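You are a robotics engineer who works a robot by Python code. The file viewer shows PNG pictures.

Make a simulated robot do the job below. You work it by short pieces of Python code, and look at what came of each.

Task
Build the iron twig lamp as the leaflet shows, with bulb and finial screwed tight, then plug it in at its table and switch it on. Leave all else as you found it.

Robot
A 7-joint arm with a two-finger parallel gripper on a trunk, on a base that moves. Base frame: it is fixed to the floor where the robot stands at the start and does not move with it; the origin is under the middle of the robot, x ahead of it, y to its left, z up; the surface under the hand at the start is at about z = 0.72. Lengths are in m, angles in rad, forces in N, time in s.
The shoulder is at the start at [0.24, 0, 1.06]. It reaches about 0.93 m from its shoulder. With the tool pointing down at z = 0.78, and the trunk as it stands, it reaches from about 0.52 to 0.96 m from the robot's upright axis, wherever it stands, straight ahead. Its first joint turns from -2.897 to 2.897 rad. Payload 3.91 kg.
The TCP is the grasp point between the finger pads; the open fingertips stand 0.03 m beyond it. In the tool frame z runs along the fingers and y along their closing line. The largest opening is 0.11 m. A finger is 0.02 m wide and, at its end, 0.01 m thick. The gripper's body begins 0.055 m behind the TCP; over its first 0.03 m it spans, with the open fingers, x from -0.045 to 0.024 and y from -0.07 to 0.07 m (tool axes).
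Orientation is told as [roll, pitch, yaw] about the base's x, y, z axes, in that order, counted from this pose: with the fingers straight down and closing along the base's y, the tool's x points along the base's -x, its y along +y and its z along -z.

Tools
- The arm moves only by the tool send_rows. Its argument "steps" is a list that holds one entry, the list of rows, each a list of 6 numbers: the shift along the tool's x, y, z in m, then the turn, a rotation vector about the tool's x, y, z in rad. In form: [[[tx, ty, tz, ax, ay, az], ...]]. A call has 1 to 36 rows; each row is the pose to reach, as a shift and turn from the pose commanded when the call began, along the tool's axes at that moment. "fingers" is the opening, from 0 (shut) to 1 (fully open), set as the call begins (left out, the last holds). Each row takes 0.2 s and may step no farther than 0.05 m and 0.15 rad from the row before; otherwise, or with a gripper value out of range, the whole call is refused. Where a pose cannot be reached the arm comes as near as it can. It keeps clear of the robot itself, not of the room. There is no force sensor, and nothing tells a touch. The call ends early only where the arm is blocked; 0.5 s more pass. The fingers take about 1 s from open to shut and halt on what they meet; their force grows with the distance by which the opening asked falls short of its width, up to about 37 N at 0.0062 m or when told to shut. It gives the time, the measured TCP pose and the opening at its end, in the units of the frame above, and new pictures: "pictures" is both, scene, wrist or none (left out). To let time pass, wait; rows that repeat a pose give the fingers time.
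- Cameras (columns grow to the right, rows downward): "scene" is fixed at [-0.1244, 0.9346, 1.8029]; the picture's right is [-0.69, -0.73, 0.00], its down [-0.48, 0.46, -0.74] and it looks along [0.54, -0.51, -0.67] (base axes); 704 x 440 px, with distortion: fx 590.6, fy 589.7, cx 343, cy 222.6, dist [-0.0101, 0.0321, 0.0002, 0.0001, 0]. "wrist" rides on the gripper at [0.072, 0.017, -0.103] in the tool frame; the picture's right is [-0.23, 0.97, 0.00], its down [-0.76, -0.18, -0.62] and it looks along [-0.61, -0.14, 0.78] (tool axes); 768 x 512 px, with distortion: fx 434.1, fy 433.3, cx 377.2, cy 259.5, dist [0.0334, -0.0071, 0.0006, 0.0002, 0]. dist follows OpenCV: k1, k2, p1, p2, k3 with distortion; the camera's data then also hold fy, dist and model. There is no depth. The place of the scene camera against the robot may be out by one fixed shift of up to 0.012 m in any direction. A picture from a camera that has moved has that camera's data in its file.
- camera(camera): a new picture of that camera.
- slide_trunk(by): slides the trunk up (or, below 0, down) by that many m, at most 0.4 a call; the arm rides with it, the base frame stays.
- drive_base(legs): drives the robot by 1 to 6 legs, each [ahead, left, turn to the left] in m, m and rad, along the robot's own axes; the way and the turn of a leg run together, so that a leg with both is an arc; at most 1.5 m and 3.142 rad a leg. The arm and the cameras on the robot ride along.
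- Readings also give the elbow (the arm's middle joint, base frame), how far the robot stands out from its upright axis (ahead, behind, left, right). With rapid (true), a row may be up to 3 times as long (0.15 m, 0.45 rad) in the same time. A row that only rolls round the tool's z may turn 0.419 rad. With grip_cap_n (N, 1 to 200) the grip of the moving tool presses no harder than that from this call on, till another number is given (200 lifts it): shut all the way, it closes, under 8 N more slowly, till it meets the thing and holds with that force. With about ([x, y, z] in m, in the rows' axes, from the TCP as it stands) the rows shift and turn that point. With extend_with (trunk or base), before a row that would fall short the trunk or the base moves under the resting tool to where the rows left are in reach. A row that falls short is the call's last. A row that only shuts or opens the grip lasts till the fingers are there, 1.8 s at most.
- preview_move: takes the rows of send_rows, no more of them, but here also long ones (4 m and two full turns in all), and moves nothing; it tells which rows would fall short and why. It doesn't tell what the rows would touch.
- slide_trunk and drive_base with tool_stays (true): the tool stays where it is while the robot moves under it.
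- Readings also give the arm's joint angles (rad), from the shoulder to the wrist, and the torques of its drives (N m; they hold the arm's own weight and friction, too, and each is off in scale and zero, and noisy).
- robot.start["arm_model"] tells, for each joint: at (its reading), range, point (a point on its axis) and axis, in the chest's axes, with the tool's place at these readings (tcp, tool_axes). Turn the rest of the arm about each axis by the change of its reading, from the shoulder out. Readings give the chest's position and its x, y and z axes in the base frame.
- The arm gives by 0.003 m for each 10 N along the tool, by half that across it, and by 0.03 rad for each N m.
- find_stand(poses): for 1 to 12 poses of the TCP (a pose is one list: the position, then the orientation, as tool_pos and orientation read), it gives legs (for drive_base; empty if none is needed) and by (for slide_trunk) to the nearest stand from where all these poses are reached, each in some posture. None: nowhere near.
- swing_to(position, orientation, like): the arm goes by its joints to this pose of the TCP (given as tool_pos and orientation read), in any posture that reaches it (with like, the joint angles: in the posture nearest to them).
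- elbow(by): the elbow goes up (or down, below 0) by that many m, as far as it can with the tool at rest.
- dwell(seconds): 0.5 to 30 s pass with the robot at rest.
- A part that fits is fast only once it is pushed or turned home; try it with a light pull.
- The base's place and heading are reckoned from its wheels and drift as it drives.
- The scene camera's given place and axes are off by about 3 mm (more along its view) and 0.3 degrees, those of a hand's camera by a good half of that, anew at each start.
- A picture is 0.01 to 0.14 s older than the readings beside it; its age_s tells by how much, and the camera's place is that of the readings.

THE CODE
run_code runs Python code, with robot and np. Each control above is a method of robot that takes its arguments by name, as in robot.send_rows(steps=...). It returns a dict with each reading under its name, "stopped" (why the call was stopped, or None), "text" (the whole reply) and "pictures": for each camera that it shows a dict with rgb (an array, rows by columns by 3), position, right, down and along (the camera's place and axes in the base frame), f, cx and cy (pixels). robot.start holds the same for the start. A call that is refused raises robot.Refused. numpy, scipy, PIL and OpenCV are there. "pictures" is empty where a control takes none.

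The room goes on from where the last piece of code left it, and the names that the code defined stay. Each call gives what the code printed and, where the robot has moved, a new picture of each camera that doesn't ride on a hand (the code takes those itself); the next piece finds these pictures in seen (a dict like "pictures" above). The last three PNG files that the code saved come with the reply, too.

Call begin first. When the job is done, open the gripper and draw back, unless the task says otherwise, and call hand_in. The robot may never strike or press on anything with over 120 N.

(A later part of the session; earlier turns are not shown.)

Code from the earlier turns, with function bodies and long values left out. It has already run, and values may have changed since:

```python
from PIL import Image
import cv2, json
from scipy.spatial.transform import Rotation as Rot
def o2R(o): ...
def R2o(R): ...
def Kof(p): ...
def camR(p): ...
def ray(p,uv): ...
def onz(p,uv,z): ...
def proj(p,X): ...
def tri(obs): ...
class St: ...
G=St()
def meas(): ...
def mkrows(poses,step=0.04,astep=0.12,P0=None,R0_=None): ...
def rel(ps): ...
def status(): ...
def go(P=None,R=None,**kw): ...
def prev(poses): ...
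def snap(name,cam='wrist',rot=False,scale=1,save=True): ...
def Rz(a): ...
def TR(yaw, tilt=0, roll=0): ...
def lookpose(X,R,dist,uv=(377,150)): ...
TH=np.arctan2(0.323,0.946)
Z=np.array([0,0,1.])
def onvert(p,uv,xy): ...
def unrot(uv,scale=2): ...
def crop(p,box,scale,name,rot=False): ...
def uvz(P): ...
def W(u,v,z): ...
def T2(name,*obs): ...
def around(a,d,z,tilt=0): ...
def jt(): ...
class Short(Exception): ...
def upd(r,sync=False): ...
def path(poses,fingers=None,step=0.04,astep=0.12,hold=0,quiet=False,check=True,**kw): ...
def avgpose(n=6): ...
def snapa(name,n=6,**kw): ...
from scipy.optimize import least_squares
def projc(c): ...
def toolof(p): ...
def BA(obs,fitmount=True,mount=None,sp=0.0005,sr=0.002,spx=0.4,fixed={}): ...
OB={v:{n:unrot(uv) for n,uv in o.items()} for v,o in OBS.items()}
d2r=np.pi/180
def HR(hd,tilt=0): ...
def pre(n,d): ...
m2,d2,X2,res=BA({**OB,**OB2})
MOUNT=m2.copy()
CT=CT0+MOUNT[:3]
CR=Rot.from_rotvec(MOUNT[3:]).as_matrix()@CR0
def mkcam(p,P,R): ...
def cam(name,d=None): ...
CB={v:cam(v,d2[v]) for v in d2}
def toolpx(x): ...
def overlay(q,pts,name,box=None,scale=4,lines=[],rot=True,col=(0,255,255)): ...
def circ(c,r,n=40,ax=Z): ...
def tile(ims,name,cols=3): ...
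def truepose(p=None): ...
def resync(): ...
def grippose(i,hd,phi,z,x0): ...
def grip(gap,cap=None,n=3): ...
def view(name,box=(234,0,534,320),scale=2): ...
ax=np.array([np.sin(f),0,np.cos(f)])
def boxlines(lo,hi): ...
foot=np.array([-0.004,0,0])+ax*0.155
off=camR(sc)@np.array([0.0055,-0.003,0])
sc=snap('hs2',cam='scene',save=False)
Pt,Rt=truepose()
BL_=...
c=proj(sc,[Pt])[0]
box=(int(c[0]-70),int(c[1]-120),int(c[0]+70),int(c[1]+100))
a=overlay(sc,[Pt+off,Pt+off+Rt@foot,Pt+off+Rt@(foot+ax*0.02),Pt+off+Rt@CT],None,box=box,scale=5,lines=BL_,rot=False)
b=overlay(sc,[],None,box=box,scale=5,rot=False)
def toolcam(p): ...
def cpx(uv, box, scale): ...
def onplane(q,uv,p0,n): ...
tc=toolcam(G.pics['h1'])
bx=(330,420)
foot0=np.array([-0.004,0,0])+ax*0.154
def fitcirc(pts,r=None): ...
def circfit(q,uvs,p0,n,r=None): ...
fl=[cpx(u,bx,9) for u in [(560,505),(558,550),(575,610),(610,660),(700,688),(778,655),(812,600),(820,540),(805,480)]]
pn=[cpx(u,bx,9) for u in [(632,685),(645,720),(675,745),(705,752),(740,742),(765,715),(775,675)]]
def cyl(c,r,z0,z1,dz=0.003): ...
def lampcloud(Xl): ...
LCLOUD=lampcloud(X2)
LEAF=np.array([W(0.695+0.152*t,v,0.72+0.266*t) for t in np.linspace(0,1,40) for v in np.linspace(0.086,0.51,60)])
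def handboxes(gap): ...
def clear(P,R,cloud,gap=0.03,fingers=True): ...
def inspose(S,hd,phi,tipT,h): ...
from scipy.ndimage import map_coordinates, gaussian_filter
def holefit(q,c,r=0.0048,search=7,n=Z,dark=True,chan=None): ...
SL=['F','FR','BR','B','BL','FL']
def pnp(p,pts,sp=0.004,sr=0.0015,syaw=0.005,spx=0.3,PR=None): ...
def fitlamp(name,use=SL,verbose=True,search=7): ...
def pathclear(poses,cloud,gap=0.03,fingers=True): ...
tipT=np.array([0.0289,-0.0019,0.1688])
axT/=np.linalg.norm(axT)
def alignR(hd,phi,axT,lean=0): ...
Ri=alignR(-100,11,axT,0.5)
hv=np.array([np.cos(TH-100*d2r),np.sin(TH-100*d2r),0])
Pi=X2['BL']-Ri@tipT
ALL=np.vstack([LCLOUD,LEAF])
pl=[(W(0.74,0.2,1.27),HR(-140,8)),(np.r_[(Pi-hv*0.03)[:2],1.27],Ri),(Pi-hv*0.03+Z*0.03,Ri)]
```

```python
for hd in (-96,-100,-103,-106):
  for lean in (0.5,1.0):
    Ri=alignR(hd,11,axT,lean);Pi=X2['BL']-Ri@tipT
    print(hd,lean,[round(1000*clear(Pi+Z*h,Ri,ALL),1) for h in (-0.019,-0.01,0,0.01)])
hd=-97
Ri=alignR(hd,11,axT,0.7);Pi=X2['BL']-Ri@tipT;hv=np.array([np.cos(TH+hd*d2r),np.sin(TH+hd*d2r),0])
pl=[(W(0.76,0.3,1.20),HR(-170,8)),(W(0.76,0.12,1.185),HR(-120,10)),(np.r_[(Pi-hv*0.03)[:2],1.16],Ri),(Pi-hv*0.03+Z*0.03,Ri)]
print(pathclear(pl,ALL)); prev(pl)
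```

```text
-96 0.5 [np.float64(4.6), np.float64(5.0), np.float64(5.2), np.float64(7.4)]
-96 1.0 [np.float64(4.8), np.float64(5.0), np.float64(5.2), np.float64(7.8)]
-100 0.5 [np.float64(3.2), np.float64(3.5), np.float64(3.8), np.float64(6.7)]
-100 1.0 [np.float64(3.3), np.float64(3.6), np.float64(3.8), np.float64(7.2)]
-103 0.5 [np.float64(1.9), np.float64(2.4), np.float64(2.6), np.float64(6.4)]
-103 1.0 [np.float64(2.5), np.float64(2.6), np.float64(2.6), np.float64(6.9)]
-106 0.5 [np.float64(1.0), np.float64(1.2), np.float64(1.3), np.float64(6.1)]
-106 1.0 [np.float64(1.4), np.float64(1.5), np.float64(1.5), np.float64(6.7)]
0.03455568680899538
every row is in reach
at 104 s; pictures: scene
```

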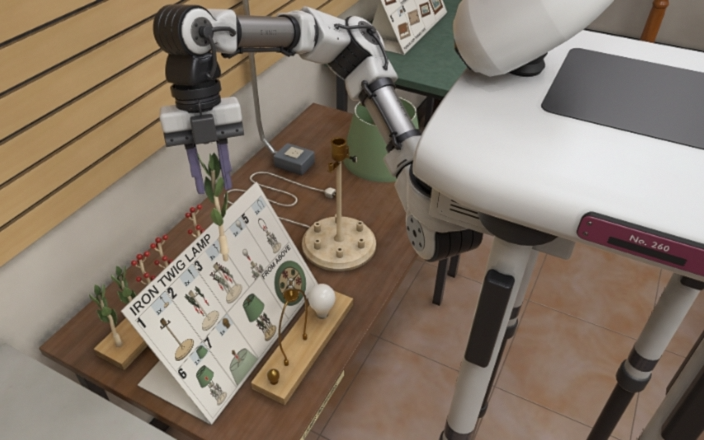

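```python
axU=axT*np.array([1,0.5,1]);axU/=np.linalg.norm(axU)
hd=-97
Ri=alignR(hd,11,axU,0.7);Pi=X2['BL']-Ri@tipT
print([round(1000*clear(Pi+Z*h,Ri,ALL),1) for h in (-0.019,-0.01,0,0.01)])
pl=[(W(0.76,0.3,1.20),HR(-170,8)),(W(0.76,0.12,1.185),HR(-120,10)),(np.r_[(Pi-hv*0.03)[:2],1.16],Ri),(Pi-hv*0.02+Z*0.03,Ri)]
path(pl,step=0.03,astep=0.08,hold=2); jt()
q=fitlamp('i0')
overlay(q,[X2[k] for k in SL],'c1',box=(200,0,560,200),scale=4);
```

```text
[np.float64(6.7), np.float64(7.3), np.float64(7.4), np.float64(9.3)]
t=111.8 pos [0.7044 0.2656 0.9702] ori [ 0.006 -0.209 -1.365] gap 0.0295 err mm [-3.9  1.6  0.2] aerr [0.    0.005 0.   ] stop None
q [ 1.436  1.763 -1.581  2.173 -1.56   1.609 -0.712] elbow uvz [ 0.468  -0.1468  1.2095] roll room [3.665, -2.269]
F [278.7 144.3] [-0.7 -0.3] 114.1 0.05 109.6 True
FR [344.6 184.8] [-0.4  1.1] 23.7 0.5 -7.5 False
BR [417.1 161.1] [ 0.1 -0.8] 70.9 0.08 -1.4 False
B [440.1  87.9] [-0.1 -1. ] 147.4 0.07 134.8 True
BL [370.4  27.3] [-0.3 -2.5] 32.0 0.4 1.5 False
FL [279.9  63.2] [-1.1 -1.4] 147.8 0.09 145.0 True
n 3 corr [ 0.4 -1.3 -0.9  0.3 -0.1 -1.2] res 0.3 lamp off [ 0.4 -1.3 -0.9]
at 112 s; pictures: scene, c1.png
```

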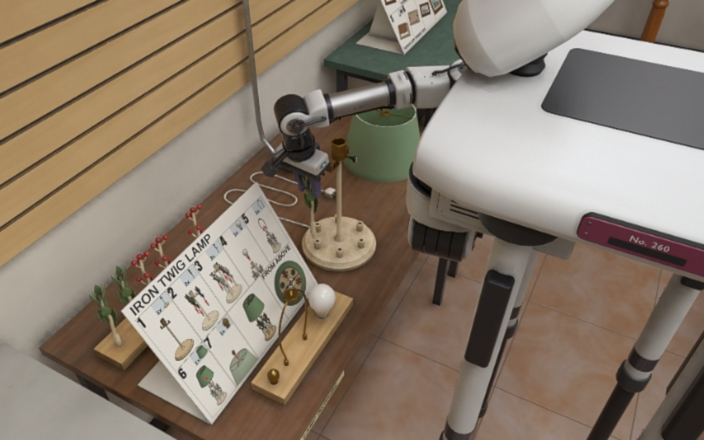

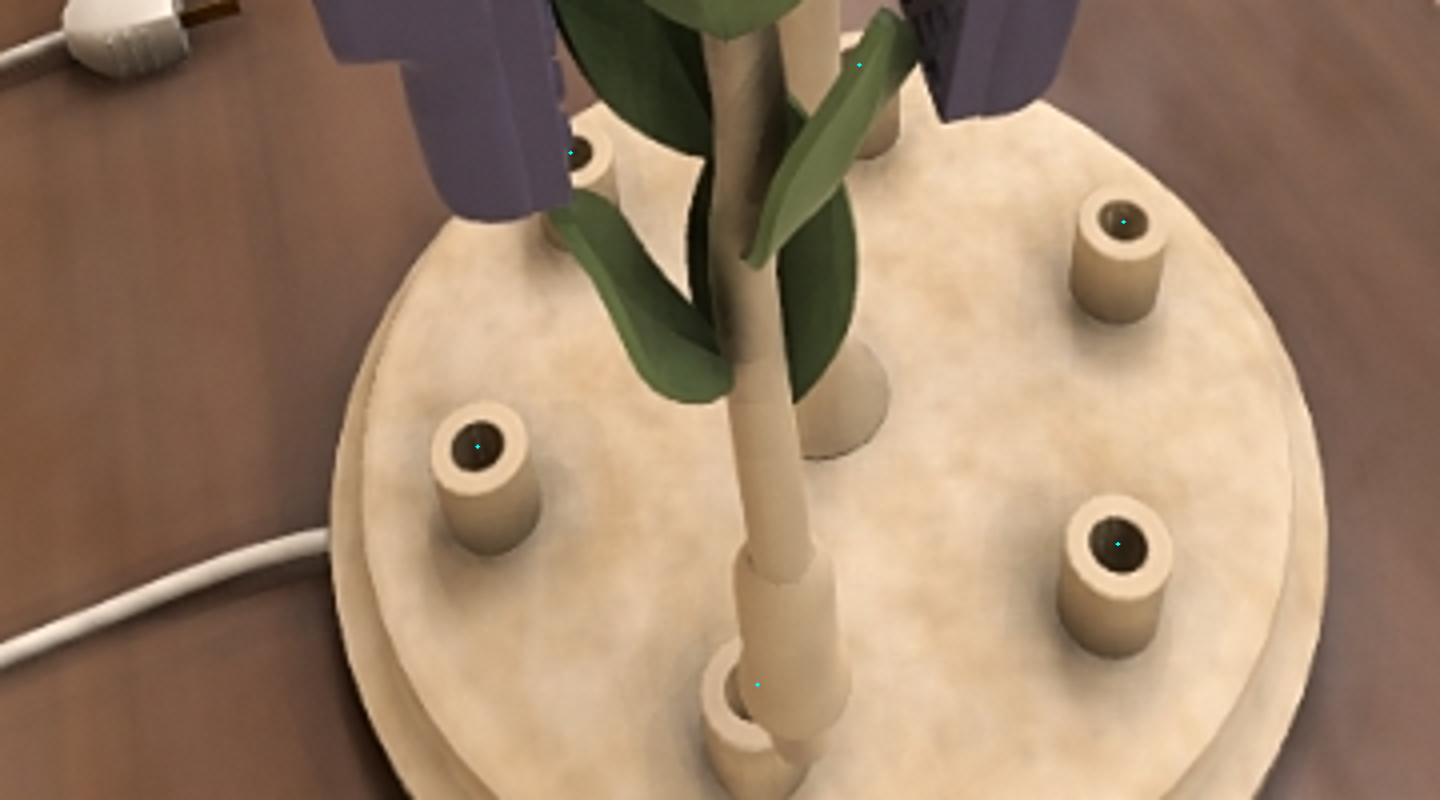

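```python
OBr={}
for v in OB:
    OBr[v]={}
    for k,uv in OB[v].items():
        if k in SL:
            u2,s_,rms,lo=holefit(CB[v],X2[k],search=2); OBr[v][k]=u2 if (rms<0.25 and lo>5) else uv
        elif k in('cL','cR'):
            u2,s_,rms,lo=holefit(CB[v],X2[k],r=0.0029,search=2); OBr[v][k]=u2 if (rms<0.3 and lo>5) else uv
m3,d3,X3,res=BA(OBr,fitmount=False,mount=MOUNT,spx=0.2)
print({v:np.abs(res[v]).max().round(2) for v in res})
H=np.array([X3[k] for k in SL]); cH=H.mean(0); print(uvz(cH),np.linalg.norm(H-cH,axis=1),H[:,2])
an=np.unwrap(np.arctan2(*(H-cH)[:,[1,0]].T))-np.arange(6)*np.pi/3; print(an-an.mean(), an.mean()-TH-np.pi)
rH=np.linalg.norm(H-cH,axis=1).mean()
for i,k in enumerate(SL): X2[k]=cH+rH*np.array([np.cos(an.mean()+i*np.pi/3),np.sin(an.mean()+i*np.pi/3),0])
for k in('cL','cR'): X2[k]=X3[k]; print(uvz(X3[k]))
def servo(S,Ri,tipT,h,use,n=3,tol=0.0002,name='i1',step=0.01):
    for it in range(n+1):
        q=fitlamp(name,use,verbose=False,search=4); Pn,Rn=q['TP'],q['TRm']; G.q=q
        e=S+Z*h-(Pn+Rn@tipT); er=Rot.from_matrix(Ri@Rn.T).as_rotvec()
        print('tip err mm (tool axes)',(Rn.T@e*1000).round(2),'rot',er.round(3))
        if it==n or (np.linalg.norm(e[:2])<tol and abs(e[2])<0.0008): break
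        G.P,G.R=Pn,Rn
        Rg=Ri if np.linalg.norm(er)>0.008 else Rn
        go(S+Z*h-Rg@tipT,Rg,step=step,hold=2,quiet=True)
    G.P,G.R=Pn,Rn
    return q
q=servo(X2['BL'],Ri,tipT,0.005,['F','FL','B'],n=4)
def showins(q,S,name='c1',extra=[]):
    tp=q['TP']+q['TRm']@tipT
    a=overlay(q,[S,tp],None,box=(310,0,410,70),scale=7,lines=[circ(S,0.0048),circ(S,0.009),circ(tp,0.0044)]+extra)
    b=overlay(q,[],None,box=(310,0,410,70),scale=7)
    if name: tile([a,b],name,2)
    return a,b
showins(q,X2['BL']);
```

```text
{'a0': np.float64(0.11), 'a1': np.float64(0.13), 'a2': np.float64(0.11), 'a3': np.float64(0.11), 'a4': np.float64(0.12), 'a5': np.float64(0.13), 'a6': np.float64(0.13), 'a7': np.float64(0.44), 'a8': np.float64(0.16)}
[ 0.72   -0.0607  0.7683] [0.0643 0.0643 0.0644 0.0643 0.0643 0.0642] [0.7684 0.7683 0.7684 0.7683 0.7684 0.7681]
[-0.0008 -0.0005  0.0002  0.0006  0.0003  0.0003] -6.293480427557818
[ 0.7204 -0.0224  1.0078]
[ 0.7196 -0.0992  1.0079]
n 3 corr [ 0.2 -0.8 -0.2  0.1 -0.1 -0.1] res 0.09 lamp off [ 0.2 -0.8 -0.2]
tip err mm (tool axes) [-13.71   3.16  28.7 ] rot [ 0.001 -0.004  0.   ]
n 3 corr [-0.3 -1.5  0.1  0.  -0.1 -0.4] res 0.07 lamp off [-0.3 -1.5  0.1]
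tip err mm (tool axes) [-0.43 -0.27  0.09] rot [ 0.001 -0.004  0.001]
n 3 corr [-0.3 -1.4  0.3  0.  -0.1 -0.2] res 0.11 lamp off [-0.3 -1.4  0.3]
tip err mm (tool axes) [ 0.16  0.65 -0.2 ] rot [ 0.002 -0.004  0.   ]
n 3 corr [ 0.5 -1.1 -0.1  0.1 -0.1 -0.8] res 0.09 lamp off [ 0.5 -1.1 -0.1]
tip err mm (tool axes) [-0.38 -0.23  0.02] rot [ 0.001 -0.004  0.001]
n 3 corr [-0.6 -2.1  0.   0.  -0.1 -1. ] res 0.07 lamp off [-0.6 -2.1  0. ]
tip err mm (tool axes) [0.29 0.68 0.63] rot [ 0.    -0.004  0.   ]
at 115 s; pictures: scene, c1.png
```

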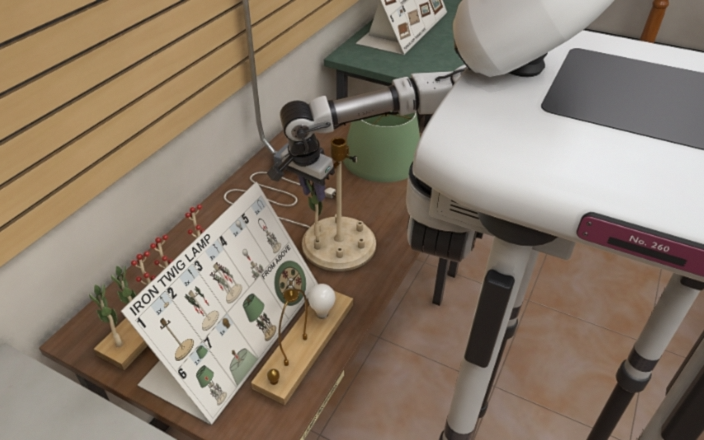

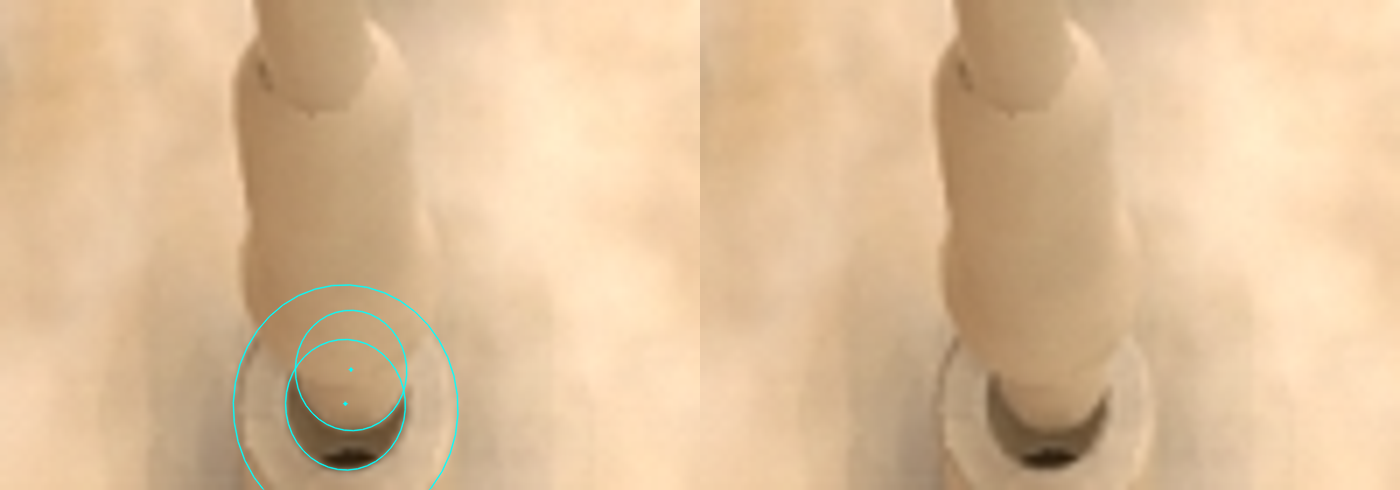

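```python
def shift(a,b,box):
    x0,y0,x1,y1=box; f=lambda p:cv2.GaussianBlur((p['rgb'][...,1].astype(np.float32)+1)/(p['rgb'][...,0].astype(np.float32)+1),(0,0),0.8)
    A=f(a)[y0:y1,x0:x1];B=f(b)[y0-12:y1+12,x0-12:x1+12]
    r=cv2.matchTemplate(B,A,cv2.TM_CCOEFF_NORMED); j,i=np.unravel_index(r.argmax(),r.shape); d=np.array([i,j],float)
    if 0<i<24 and 0<j<24:
        d+=[0.5*(r[j,i-1]-r[j,i+1])/(r[j,i-1]-2*r[j,i]+r[j,i+1]),0.5*(r[j-1,i]-r[j+1,i])/(r[j-1,i]-2*r[j,i]+r[j+1,i])]
    return (d-12).round(2),round(float(r.max()),2)
def descend(S,tipT,hs,use,ref,gain=0.5,tbox=(340,95,425,170),lag=0.003):
    ims=[]
    for h in hs:
        q=G.q; e=S-(q['TP']+q['TRm']@tipT); e[2]=0
        tgt=G.P+gain*e; tgt[2]=S[2]+h-(G.R@tipT)[2]
        go(tgt,step=0.002,hold=2,quiet=True)
        q=fitlamp('i2',use,verbose=False,search=4); G.q=q
        t=q['TP']+q['TRm']@tipT-S
        print('h %.1f'%(h*1000),'tip',(uvz(t)*1000).round(2),'twig shift',shift(ref,q,tbox),'tq',np.array(G.r['joint torques']))
        ims.append(showins(q,S,None)[1])
        if t[2]-h>lag: print('lagging'); break
    return ims
ref=G.q
ims=descend(X2['BL'],tipT,[0.003,0.0015,0.0,-0.002,-0.004],['F','FL','B'],ref)
tile(ims,'c1',2)
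```

```text
n 3 corr [ 0.2 -1.6  0.1  0.  -0.1  0. ] res 0.06 lamp off [ 0.2 -1.6  0.1]
h 3.0 tip [ 0.55 -0.18  3.12] twig shift (array([0.03, 0.16]), 0.99) tq [ 0.5  16.85 10.81 -1.06 -0.06  0.13  0.  ]
n 3 corr [-0.2 -1.7 -0.1  0.1 -0.2  0.1] res 0.12 lamp off [-0.2 -1.7 -0.1]
h 1.5 tip [ 0.59 -0.2   0.9 ] twig shift (array([-0.01,  0.14]), 0.98) tq [ 0.33 16.58 11.17 -1.15 -0.09  0.15 -0.02]
n 3 corr [-0.6 -2.  -0.8  0.2 -0.1  0.1] res 0.14 lamp off [-0.6 -2.  -0.8]
h 0.0 tip [-0.22 -0.47 -0.17] twig shift (array([-0.01,  0.08]), 0.99) tq [ 0.45 16.52 10.69 -1.18 -0.09  0.14  0.01]
n 3 corr [ 0.2 -1.9 -0.1  0.1 -0.2 -0.8] res 0.09 lamp off [ 0.2 -1.9 -0.1]
h -2.0 tip [-0.17 -0.47 -2.88] twig shift (array([0.03, 0.04]), 0.98) tq [ 0.33 17.02 10.61 -0.82 -0.09  0.15  0.  ]
n 3 corr [ 0.2 -1.1 -0.2  0.1 -0.1 -0.4] res 0.08 lamp off [ 0.2 -1.1 -0.2]
h -4.0 tip [ 0.52 -0.17 -4.08] twig shift (array([-0.01,  0.08]), 0.98) tq [ 0.23 17.02 10.75 -0.97 -0.09  0.14  0.04]
at 119 s; pictures: scene, c1.png
```

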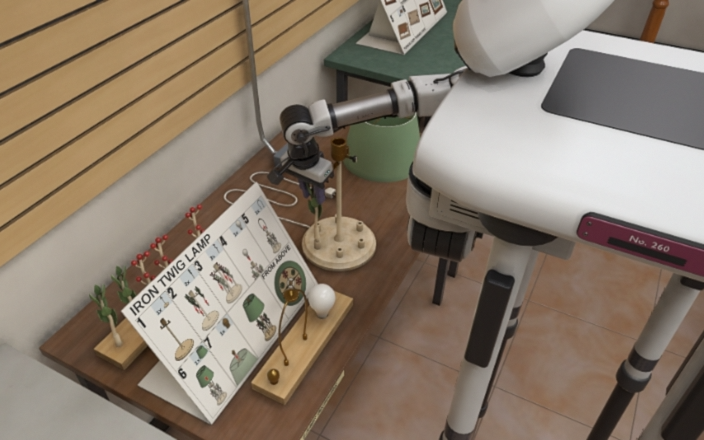

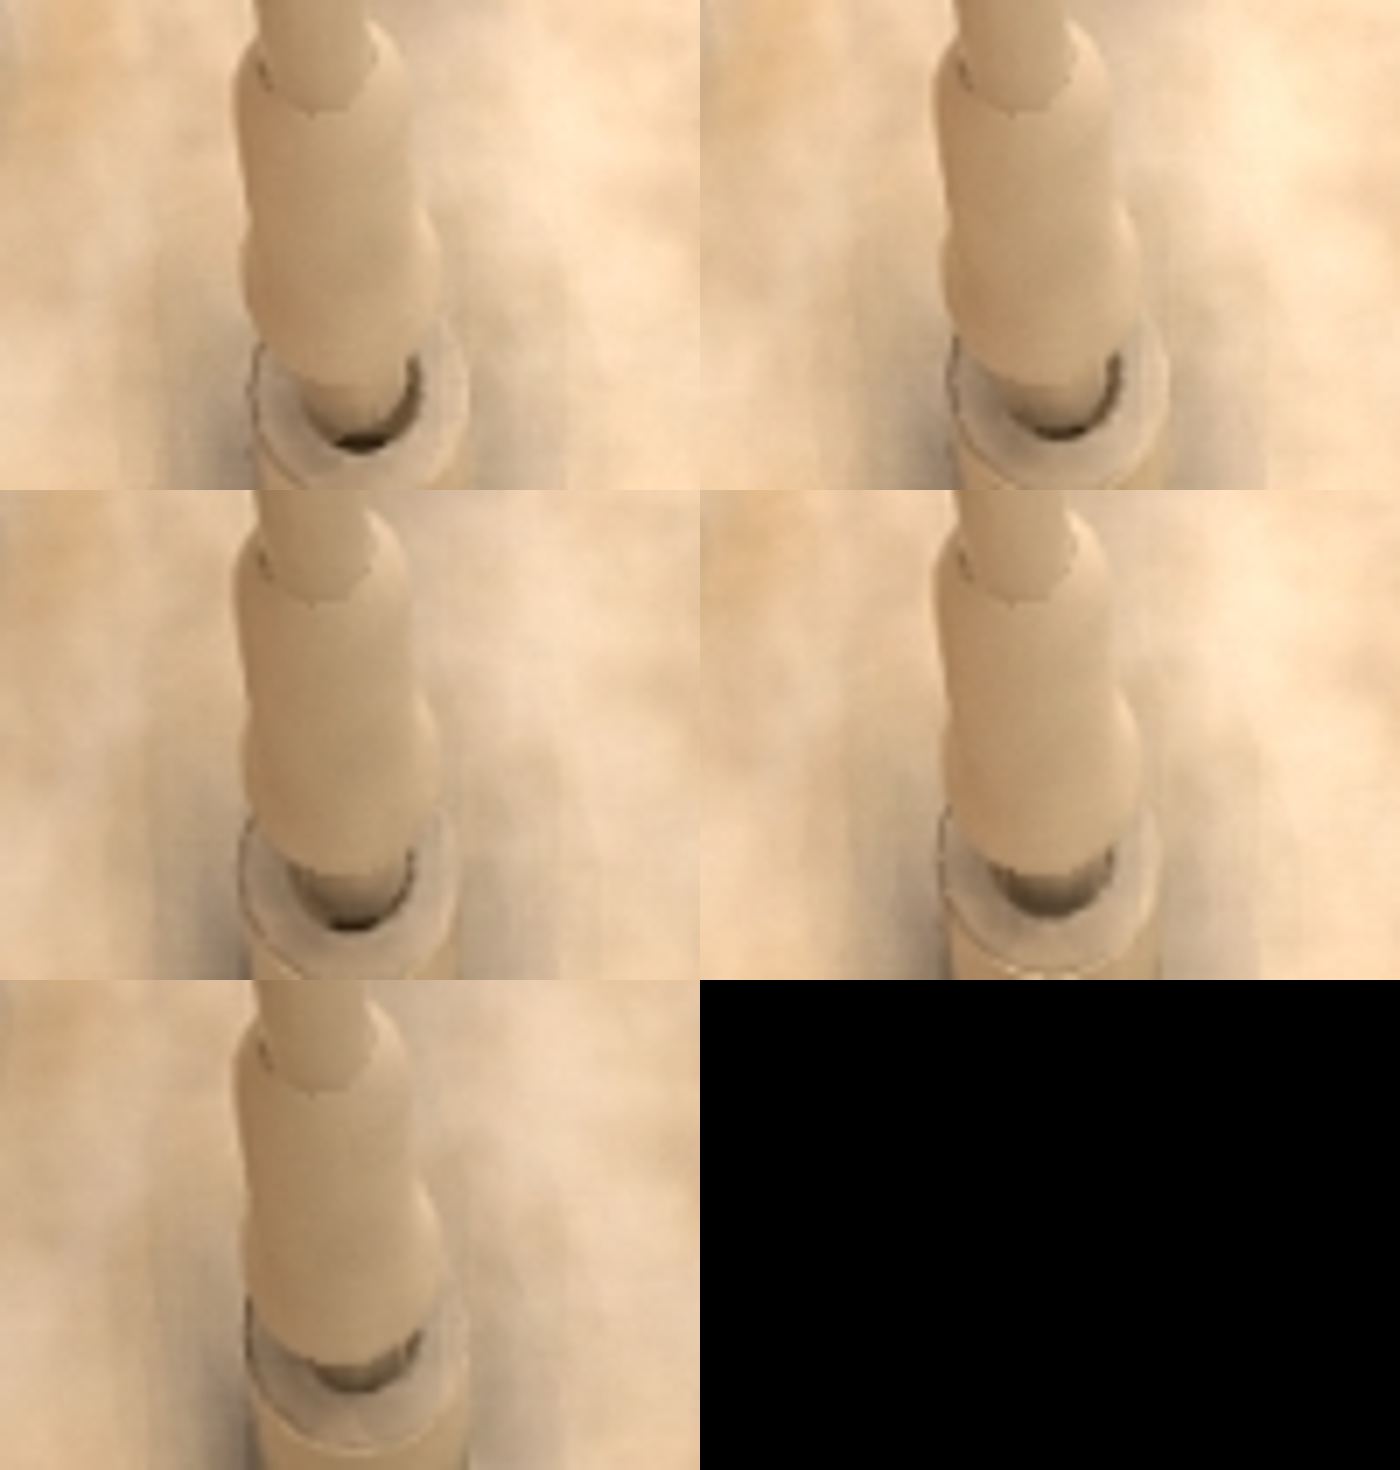

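```python
ims=descend(X2['BL'],tipT,[-0.007,-0.010,-0.013,-0.016,-0.018,-0.020],['F','FL','B'],ref,gain=0.3)
tile(ims,'c1',2)
```

```text
n 3 corr [ 0.5 -1.6 -0.2  0.2 -0.2  0.5] res 0.15 lamp off [ 0.5 -1.6 -0.2]
h -7.0 tip [ 0.03  0.26 -7.76] twig shift (array([-0.04,  0.03]), 0.99) tq [ 0.47 16.44 10.88 -0.89 -0.04  0.02 -0.02]
n 3 corr [-0.8 -2.4 -0.4  0.1 -0.1 -0.5] res 0.12 lamp off [-0.8 -2.4 -0.4]
h -10.0 tip [ -0.06   0.19 -10.51] twig shift (array([-0.02,  0.11]), 0.99) tq [ 0.16 16.74 10.93 -0.71 -0.02  0.07  0.01]
n 3 corr [-1.3 -1.8  0.2  0.  -0.1  0.2] res 0.1 lamp off [-1.3 -1.8  0.2]
h -13.0 tip [ -0.11   0.14 -13.68] twig shift (array([-0.01,  0.13]), 0.98) tq [ 0.31 16.6  10.7  -1.06 -0.05  0.11  0.01]
n 3 corr [ 0.2 -2.1 -0.5  0.2 -0.2  0.2] res 0.13 lamp off [ 0.2 -2.1 -0.5]
h -16.0 tip [ -0.02   0.04 -16.12] twig shift (array([-0.03,  0.14]), 0.98) tq [ 0.43 16.35 10.75 -0.8  -0.09  0.08 -0.03]
n 3 corr [ 0.  -1.   0.4  0.  -0.2 -0.5] res 0.1 lamp off [ 0.  -1.   0.4]
h -18.0 tip [ -0.48  -0.58 -17.12] twig shift (array([ 0.16, -0.14]), 0.98) tq [-0.78 16.38  9.95 -1.    0.01 -0.14  0.04]
n 3 corr [-0.1 -0.8  0.4  0.1 -0.1  0.8] res 0.1 lamp off [-0.1 -0.8  0.4]
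h -20.0 tip [ -0.41  -0.73 -17.24] twig shift (array([ 0.07, -0.1 ]), 0.98) tq [-1.27 15.    8.32 -0.73  0.06 -0.44  0.04]
at 125 s; pictures: scene, c1.png
```

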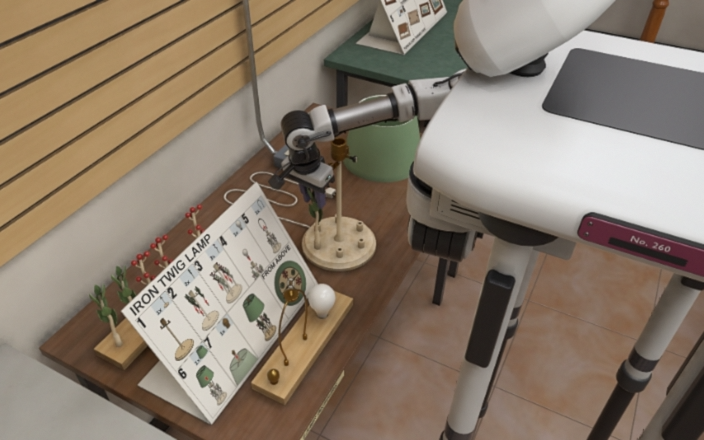

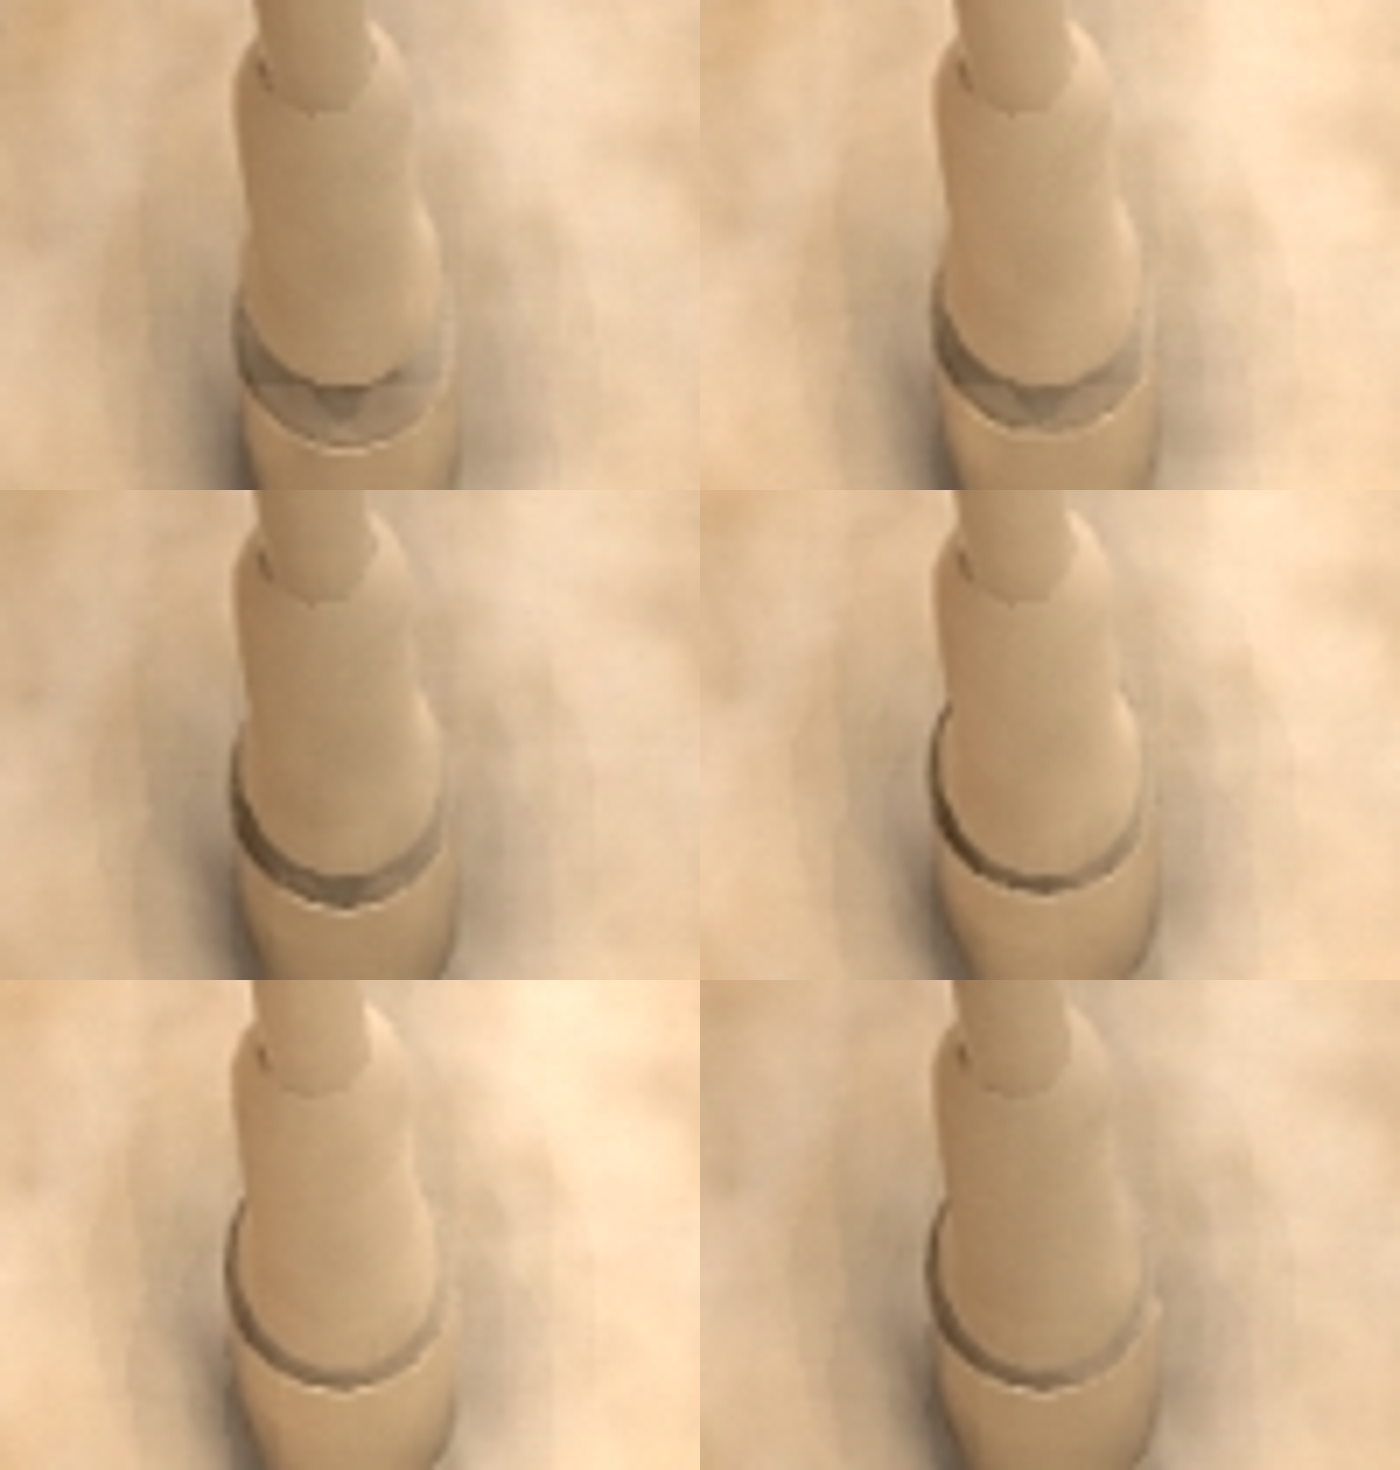

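```python
AM=robot.start['arm_model']
def fk(r):
    qq=np.array(r['joint angles'])-np.array(AM['at']); Rm=np.eye(3); t=np.zeros(3); pts=[];axs=[]
    for i in range(7):
        p=Rm@np.array(AM['point'][i])+t; a=Rm@np.array(AM['axis'][i]); a/=np.linalg.norm(a); pts.append(p);axs.append(a)
        Q=Rot.from_rotvec(a*qq[i]).as_matrix(); Rm=Q@Rm; t=Q@(t-p)+p
    Rc=np.array(r['chest axes']).T; c=np.array(r['chest position'])
    return np.array(pts)@Rc.T+c,np.array(axs)@Rc.T,Rc@(Rm@np.array(AM['tcp'])+t)+c
def tq(n=3):
    out=[]
    for i in range(n): upd(robot.send_rows(steps=[[[0,0,0,0,0,0]]])); out.append(G.r['joint torques'])
    return np.mean(out,0)
def wrench(dt,at=None):
    pts,axs,tcp=fk(G.r); at=tcp if at is None else at
    J=np.c_[np.cross(axs,at-pts),axs]; w=1/np.array([.3,.4,.3,.3,.06,.06,.03])
    s=np.linalg.lstsq(J*w[:,None],-dt*w,rcond=None)[0]   # wrench on the hand
    return np.r_[uvz(s[:3]),uvz(s[3:])].round(2)
print(fk(G.r)[2],G.r['tool_pos'])
t0=np.array([0.35,16.6,10.8,-0.9,-0.06,0.08,0.0])
print(wrench(tq()-t0))
for h in (-0.0215,-0.023,-0.017,-0.0155,-0.014):
    descend(X2['BL'],tipT,[h],['F','FL','B'],ref,gain=0.0,lag=1); print('   F',wrench(tq(2)-t0))
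```

```text
[0.7128 0.2462 0.924 ] [0.7117, 0.2471, 0.9228]
[-4.44 -2.41  8.91  0.45 -0.61  0.17]
n 3 corr [-0.1 -0.9  0.4  0.  -0.1  0.7] res 0.09 lamp off [-0.1 -0.9  0.4]
h -21.5 tip [ -0.4   -0.86 -17.24] twig shift (array([ 0.01, -0.14]), 0.98) tq [-0.54 13.64  7.83 -0.23  0.02 -0.68 -0.05]
   F [-1.92 -1.84 11.49  0.36  0.08 -0.05]
n 3 corr [-0.3 -0.9 -0.4  0.2 -0.1  1.2] res 0.13 lamp off [-0.3 -0.9 -0.4]
h -23.0 tip [ -0.5   -0.86 -17.88] twig shift (array([0.21, 1.16]), 0.98) tq [-0.82 12.71  6.46 -0.61  0.04 -0.71  0.02]
   F [-2.73 -1.58 14.7   0.37 -0.07  0.  ]
n 3 corr [-0.4 -0.8 -0.4  0.2 -0.1  1.2] res 0.13 lamp off [-0.4 -0.8 -0.4]
h -17.0 tip [ -0.55  -0.84 -17.9 ] twig shift (array([0.24, 1.24]), 0.98) tq [-0.88 16.8  12.34 -1.19 -0.16 -0.25 -0.02]
   F [-2.93 -1.19 -3.38 -0.01 -0.24  0.  ]
n 3 corr [-0.4 -0.8 -0.5  0.2 -0.1  1.1] res 0.13 lamp off [-0.4 -0.8 -0.5]
h -15.5 tip [ -0.6   -0.83 -17.94] twig shift (array([0.31, 1.25]), 0.98) tq [-0.52 17.65 13.42 -1.53 -0.21 -0.16 -0.06]
   F [-2.09 -1.03 -6.25 -0.11 -0.08 -0.05]
n 3 corr [-1.1 -1.7 -0.   0.1  0.   1.1] res 0.07 lamp off [-1.1 -1.7 -0. ]
h -14.0 tip [ -0.15  -0.4  -14.03] twig shift (array([0.37, 1.3 ]), 0.98) tq [-0.24 16.13 11.24 -0.96 -0.17 -0.13  0.  ]
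   F [-1.42 -0.52 -0.07  0.02 -0.09  0.05]
at 133 s; pictures: scene
```

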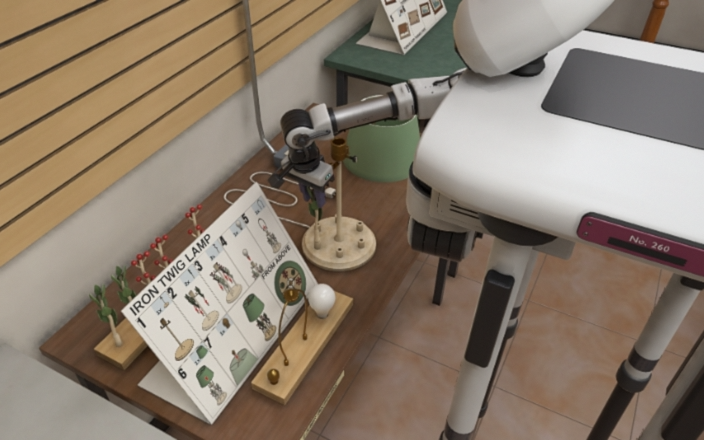

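```python
for h in (-0.017,-0.020,-0.022,-0.0165,-0.0185):
    descend(X2['BL'],tipT,[h],['F','FL','B'],ref,gain=0.0,lag=1); print('   F',wrench(tq(2)-t0))
a=view('r0')
grip(0.05,n=4)
b=view('r1'); q=fitlamp('r1',['F','FL','B']); print((q['TP']-G.P)*1000)
tile([a,b],'c1',2)
```

```text
n 3 corr [-1.5 -1.6  0.   0.1 -0.1 -0.4] res 0.08 lamp off [-1.5 -1.6  0. ]
h -17.0 tip [ -0.12  -0.45 -17.13] twig shift (array([0.24, 1.28]), 0.98) tq [ 0.01 16.85 11.09 -1.08 -0.13 -0.11  0.03]
   F [-0.33 -0.3  -0.29 -0.01  0.14  0.  ]
n 3 corr [-1.  -2.  -0.3  0.1 -0.1  0.5] res 0.1 lamp off [-1.  -2.  -0.3]
h -20.0 tip [ -0.59  -0.74 -17.98] twig shift (array([0.36, 1.28]), 0.98) tq [-0.76 14.61 10.21 -0.46 -0.14 -0.74 -0.05]
   F [-2.1  -1.86  4.25  0.07  0.16 -0.09]
n 3 corr [-0.9 -2.  -0.3  0.2 -0.1  0.3] res 0.13 lamp off [-0.9 -2.  -0.3]
h -22.0 tip [ -0.45  -0.75 -17.96] twig shift (array([0.28, 1.36]), 0.97) tq [-0.52 13.38  7.99 -0.3   0.01 -0.84 -0.09]
   F [-3.65 -2.33 11.65  0.49 -0.25  0.08]
n 3 corr [-0.9 -2.  -0.3  0.1 -0.1  0.4] res 0.11 lamp off [-0.9 -2.  -0.3]
h -16.5 tip [ -0.52  -0.77 -17.96] twig shift (array([0.3 , 1.47]), 0.97) tq [-0.78 16.97 12.55 -1.23 -0.24 -0.31  0.  ]
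   F [-2.52 -1.63 -3.76  0.02 -0.11 -0.02]
n 3 corr [-0.9 -2.  -0.3  0.1 -0.1  0.4] res 0.12 lamp off [-0.9 -2.  -0.3]
h -18.5 tip [ -0.54  -0.78 -17.99] twig shift (array([0.31, 1.47]), 0.97) tq [-0.52 15.8  10.93 -0.32 -0.13 -0.53 -0.05]
   F [-2.35 -1.48  2.56  0.08  0.01 -0.03]
gap asked 0.05 got 0.0507 None
F [255.7 166.7] [ 0.2 -1.8] 138.1 0.07 127.4 True
FL [252.3  75. ] [ 0.3 -3.1] 158.7 0.07 151.4 True
B [442.1 102.5] [ 1.8 -2.5] 152.6 0.07 152.2 True
n 3 corr [-0.8 -2.1 -0.7  0.2 -0.1  0.4] res 0.11 lamp off [-0.8 -2.1 -0.7]
[ 0.6579 -0.0116 -0.4691]
at 142 s; pictures: scene, c1.png
```

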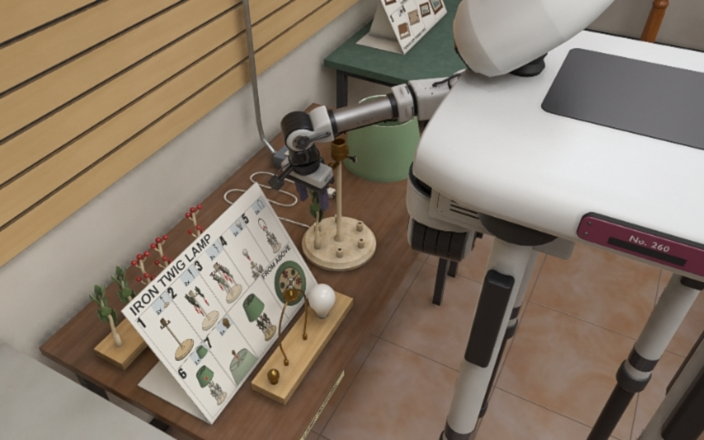

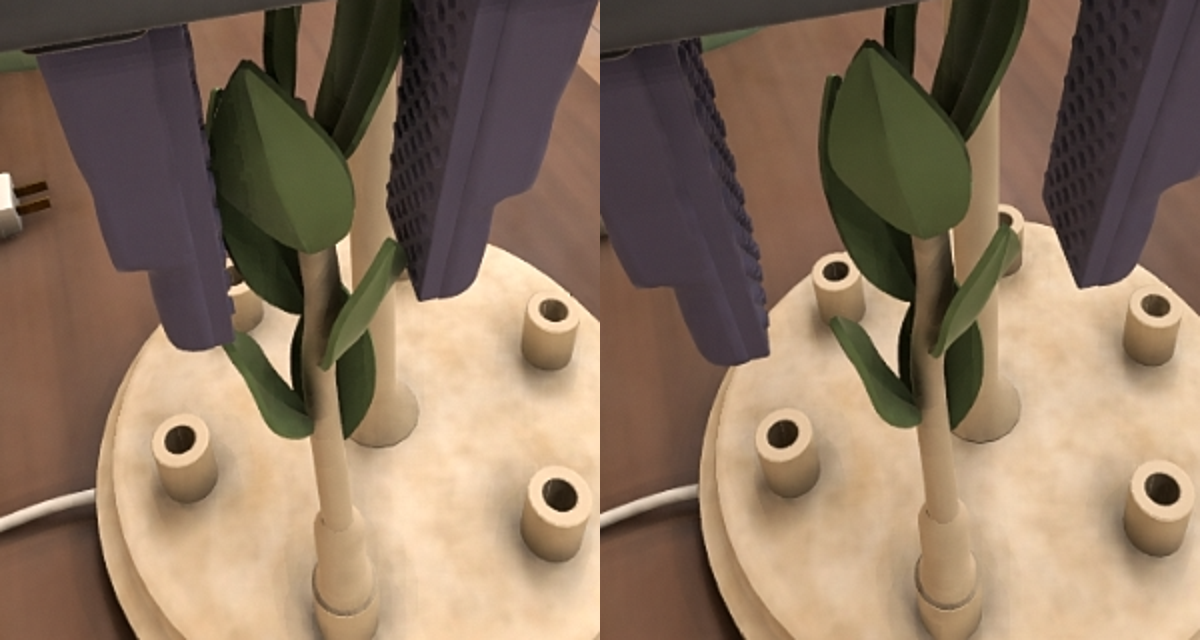

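```python
G.P,G.R=q['TP'],q['TRm']; G.loff=np.array([-0.0003,-0.0016,-0.0002])
def hvec(hd): return np.array([np.cos(TH+hd*d2r),np.sin(TH+hd*d2r),0])
def retreat(hd,out=0.018,top=1.12):
    P0=G.P.copy(); h=hvec(hd)
    pl=[(P0-h*out*0.6+Z*0.004,G.R),(P0-h*out+Z*0.03,G.R),(P0-h*(out+0.015)+Z*0.085,G.R),(np.r_[(P0-h*(out+0.015))[:2],top],G.R)]
    print('clear',pathclear(pl,ALL,0.05)); path(pl,step=0.015)
retreat(-97)
def approach(i,hd,phi,z,x0,y0=0,gap=0.066,via=[]):
    P,R=grippose(i,hd,phi,z,x0); P=P-R@np.array([0,y0,0])
    pl=via+[(np.r_[P[:2],1.10],R),(P+Z*0.085,R)]; print('clear',pathclear(pl,ALL,gap))
    path(pl,fingers=gap/0.11,hold=2,quiet=True); resync(); go(P+Z*0.05,R,hold=1,step=0.02,quiet=True)
    Pt,Rt=truepose(); G.P=(G.P+Pt)/2
    go(P,R,step=0.012,hold=1); Pt,Rt=truepose(); print('err',(Rt.T@(Pt-P)*1000).round(1))
    return P,R
P,R=approach(2,-60,11,0.90,-0.004,y0=0.0015)
a=view('g6'); grip(0,cap=4,n=8); b=view('g7')
tile([a,b],'c1',2)
```

```text
clear 0.008256941184339598
t=144.9 pos [0.7057 0.2788 1.121 ] ori [ 0.012 -0.211 -1.368] gap 0.0507 err mm [-0.8  1.   1. ] aerr [ 0.001 -0.    -0.   ] stop None
clear 0.08179113204281134
t=150.6 pos [0.7975 0.6985 0.8976] ori [-0.008 -0.187 -0.721] gap 0.0665 err mm [-0.1 -0.7 -1.6] aerr [-0.003  0.009 -0.004] stop None
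err [-0.8 -0.7  1.5]
gap asked 0 got 0.0296 None
at 156 s; pictures: scene, c1.png
```

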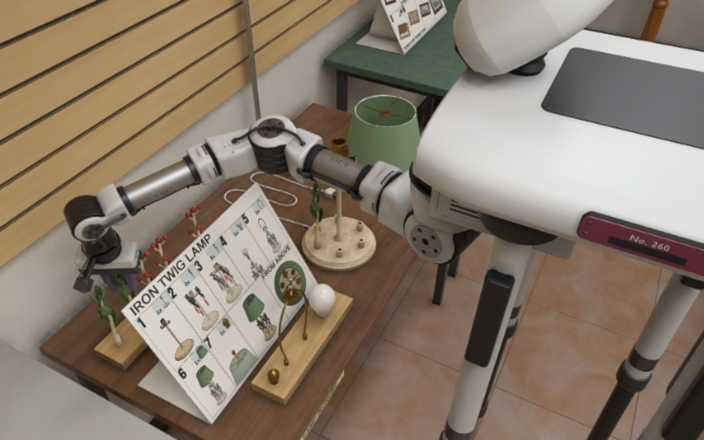

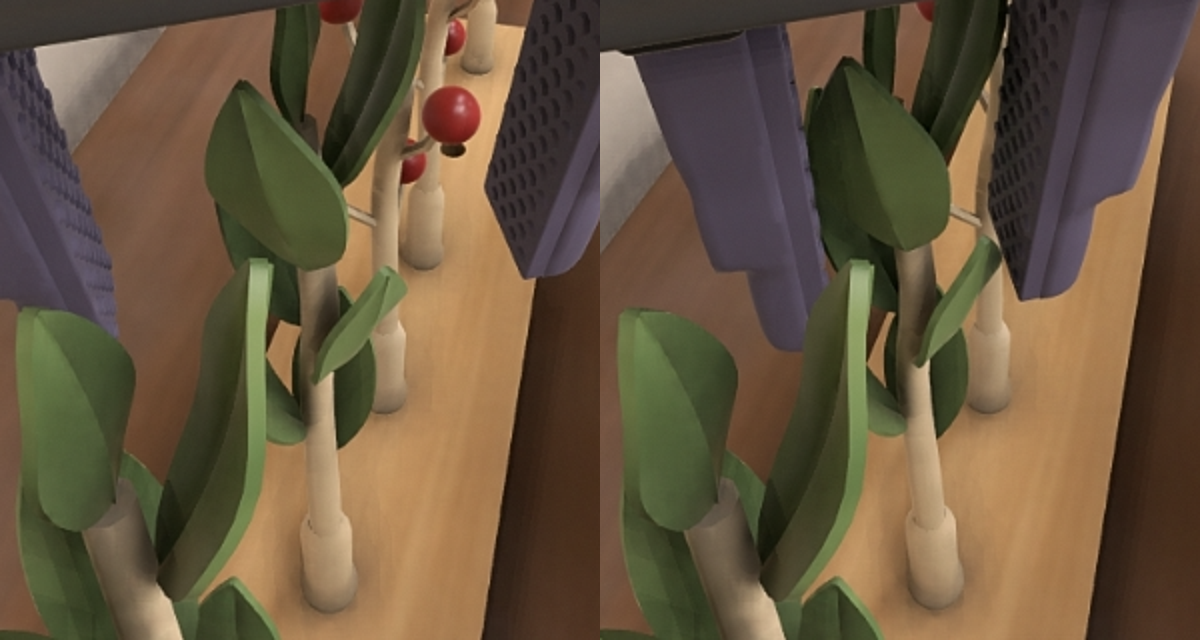

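```python
def liftout(P,R,cap=20,meas_hd=-100):
    grip(0,cap=cap,n=5); Pt,Rt=truepose(); G.footz=Pt[2]-0.745; G.gripR=Rt; G.gripP=Pt
    go(P+Z*0.03,R,step=0.005,quiet=True); go(P+Z*0.23,R,step=0.03,quiet=True)
    go(W(0.97,0.08,1.13),HR(meas_hd,11),step=0.03,astep=0.08,hold=3)
    return snap('tip',save=False)
def arcfit(q,c,r,n,arc,search=8):
    g=q['rgb'].astype(float); g=np.log(g[...,1]+5)
    e1=np.array([1.,0,0]);e1=e1-n*np.dot(e1,n);e1/=np.linalg.norm(e1);e2=np.cross(n,e1)
    a=np.linspace(-arc,arc,25)*d2r; pts=c+r*(np.outer(np.cos(a),e1)+np.outer(np.sin(a),e2))
    uv0=proj(q,[c])[0]; ring=proj(q,pts)-uv0; nr=ring/np.linalg.norm(ring,axis=1)[:,None]
    samp=lambda p:map_coordinates(g,[p[:,1],p[:,0]],order=1,mode='nearest')
    sc=lambda d:np.mean(samp(uv0+d+ring-nr*.8)-samp(uv0+d+ring+nr*.8))
    best=max((sc(np.array([x,y])),x,y) for x in np.arange(-search,search+.1,.5) for y in np.arange(-search,search+.1,.5))
    best=max((sc(np.array([best[1]+x,best[2]+y])),best[1]+x,best[2]+y) for x in np.arange(-.5,.51,.1) for y in np.arange(-.5,.51,.1))
    return onplane(q,uv0+best[1:],c,n),best[0]
def tipfit(p,phi,x0,L,name='c1'):
    tc=toolcam(p); f=phi*d2r; a=np.array([np.sin(f),0,np.cos(f)]); top=np.array([x0,0,0])
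    tip,s1=arcfit(tc,top+a*(L+0.0175),0.0044,a,80,search=10)
    fl,s2=arcfit(tc,tip-a*0.0185,0.0077,a,105,search=3)
    print('tip',tip,round(s1,2),'flange',fl,round(s2,2),'axis from foot',(tip-fl)/np.linalg.norm(tip-fl))
    A=overlay(tc,[tip,fl],None,box=(310,0,410,70),scale=6,lines=[circ(tip,0.0044,ax=a),circ(fl,0.0077,ax=a)])
    B=np.array(Image.fromarray(p['rgb']).crop((234,0,534,320)).rotate(180).resize((600,640),Image.BICUBIC))
    tile([A,B],name,2); return tip,fl
p=liftout(P,R); print(G.footz)
tip,fl=tipfit(p,11,-0.004,G.footz)
```

```text
gap asked 0 got 0.0289 None
t=164.0 pos [0.8932 0.3867 1.1292] ori [-0.009 -0.193 -1.412] gap 0.0291 err mm [ 1.1 -2.4 -0.8] aerr [-0.002  0.009  0.003] stop None
0.15323311297333553
tip [ 0.0286 -0.0005  0.1676] 0.34 flange [ 0.0248 -0.0001  0.1495] 0.28 axis from foot [ 0.2088 -0.0187  0.9778]
at 164 s; pictures: scene, c1.png
```

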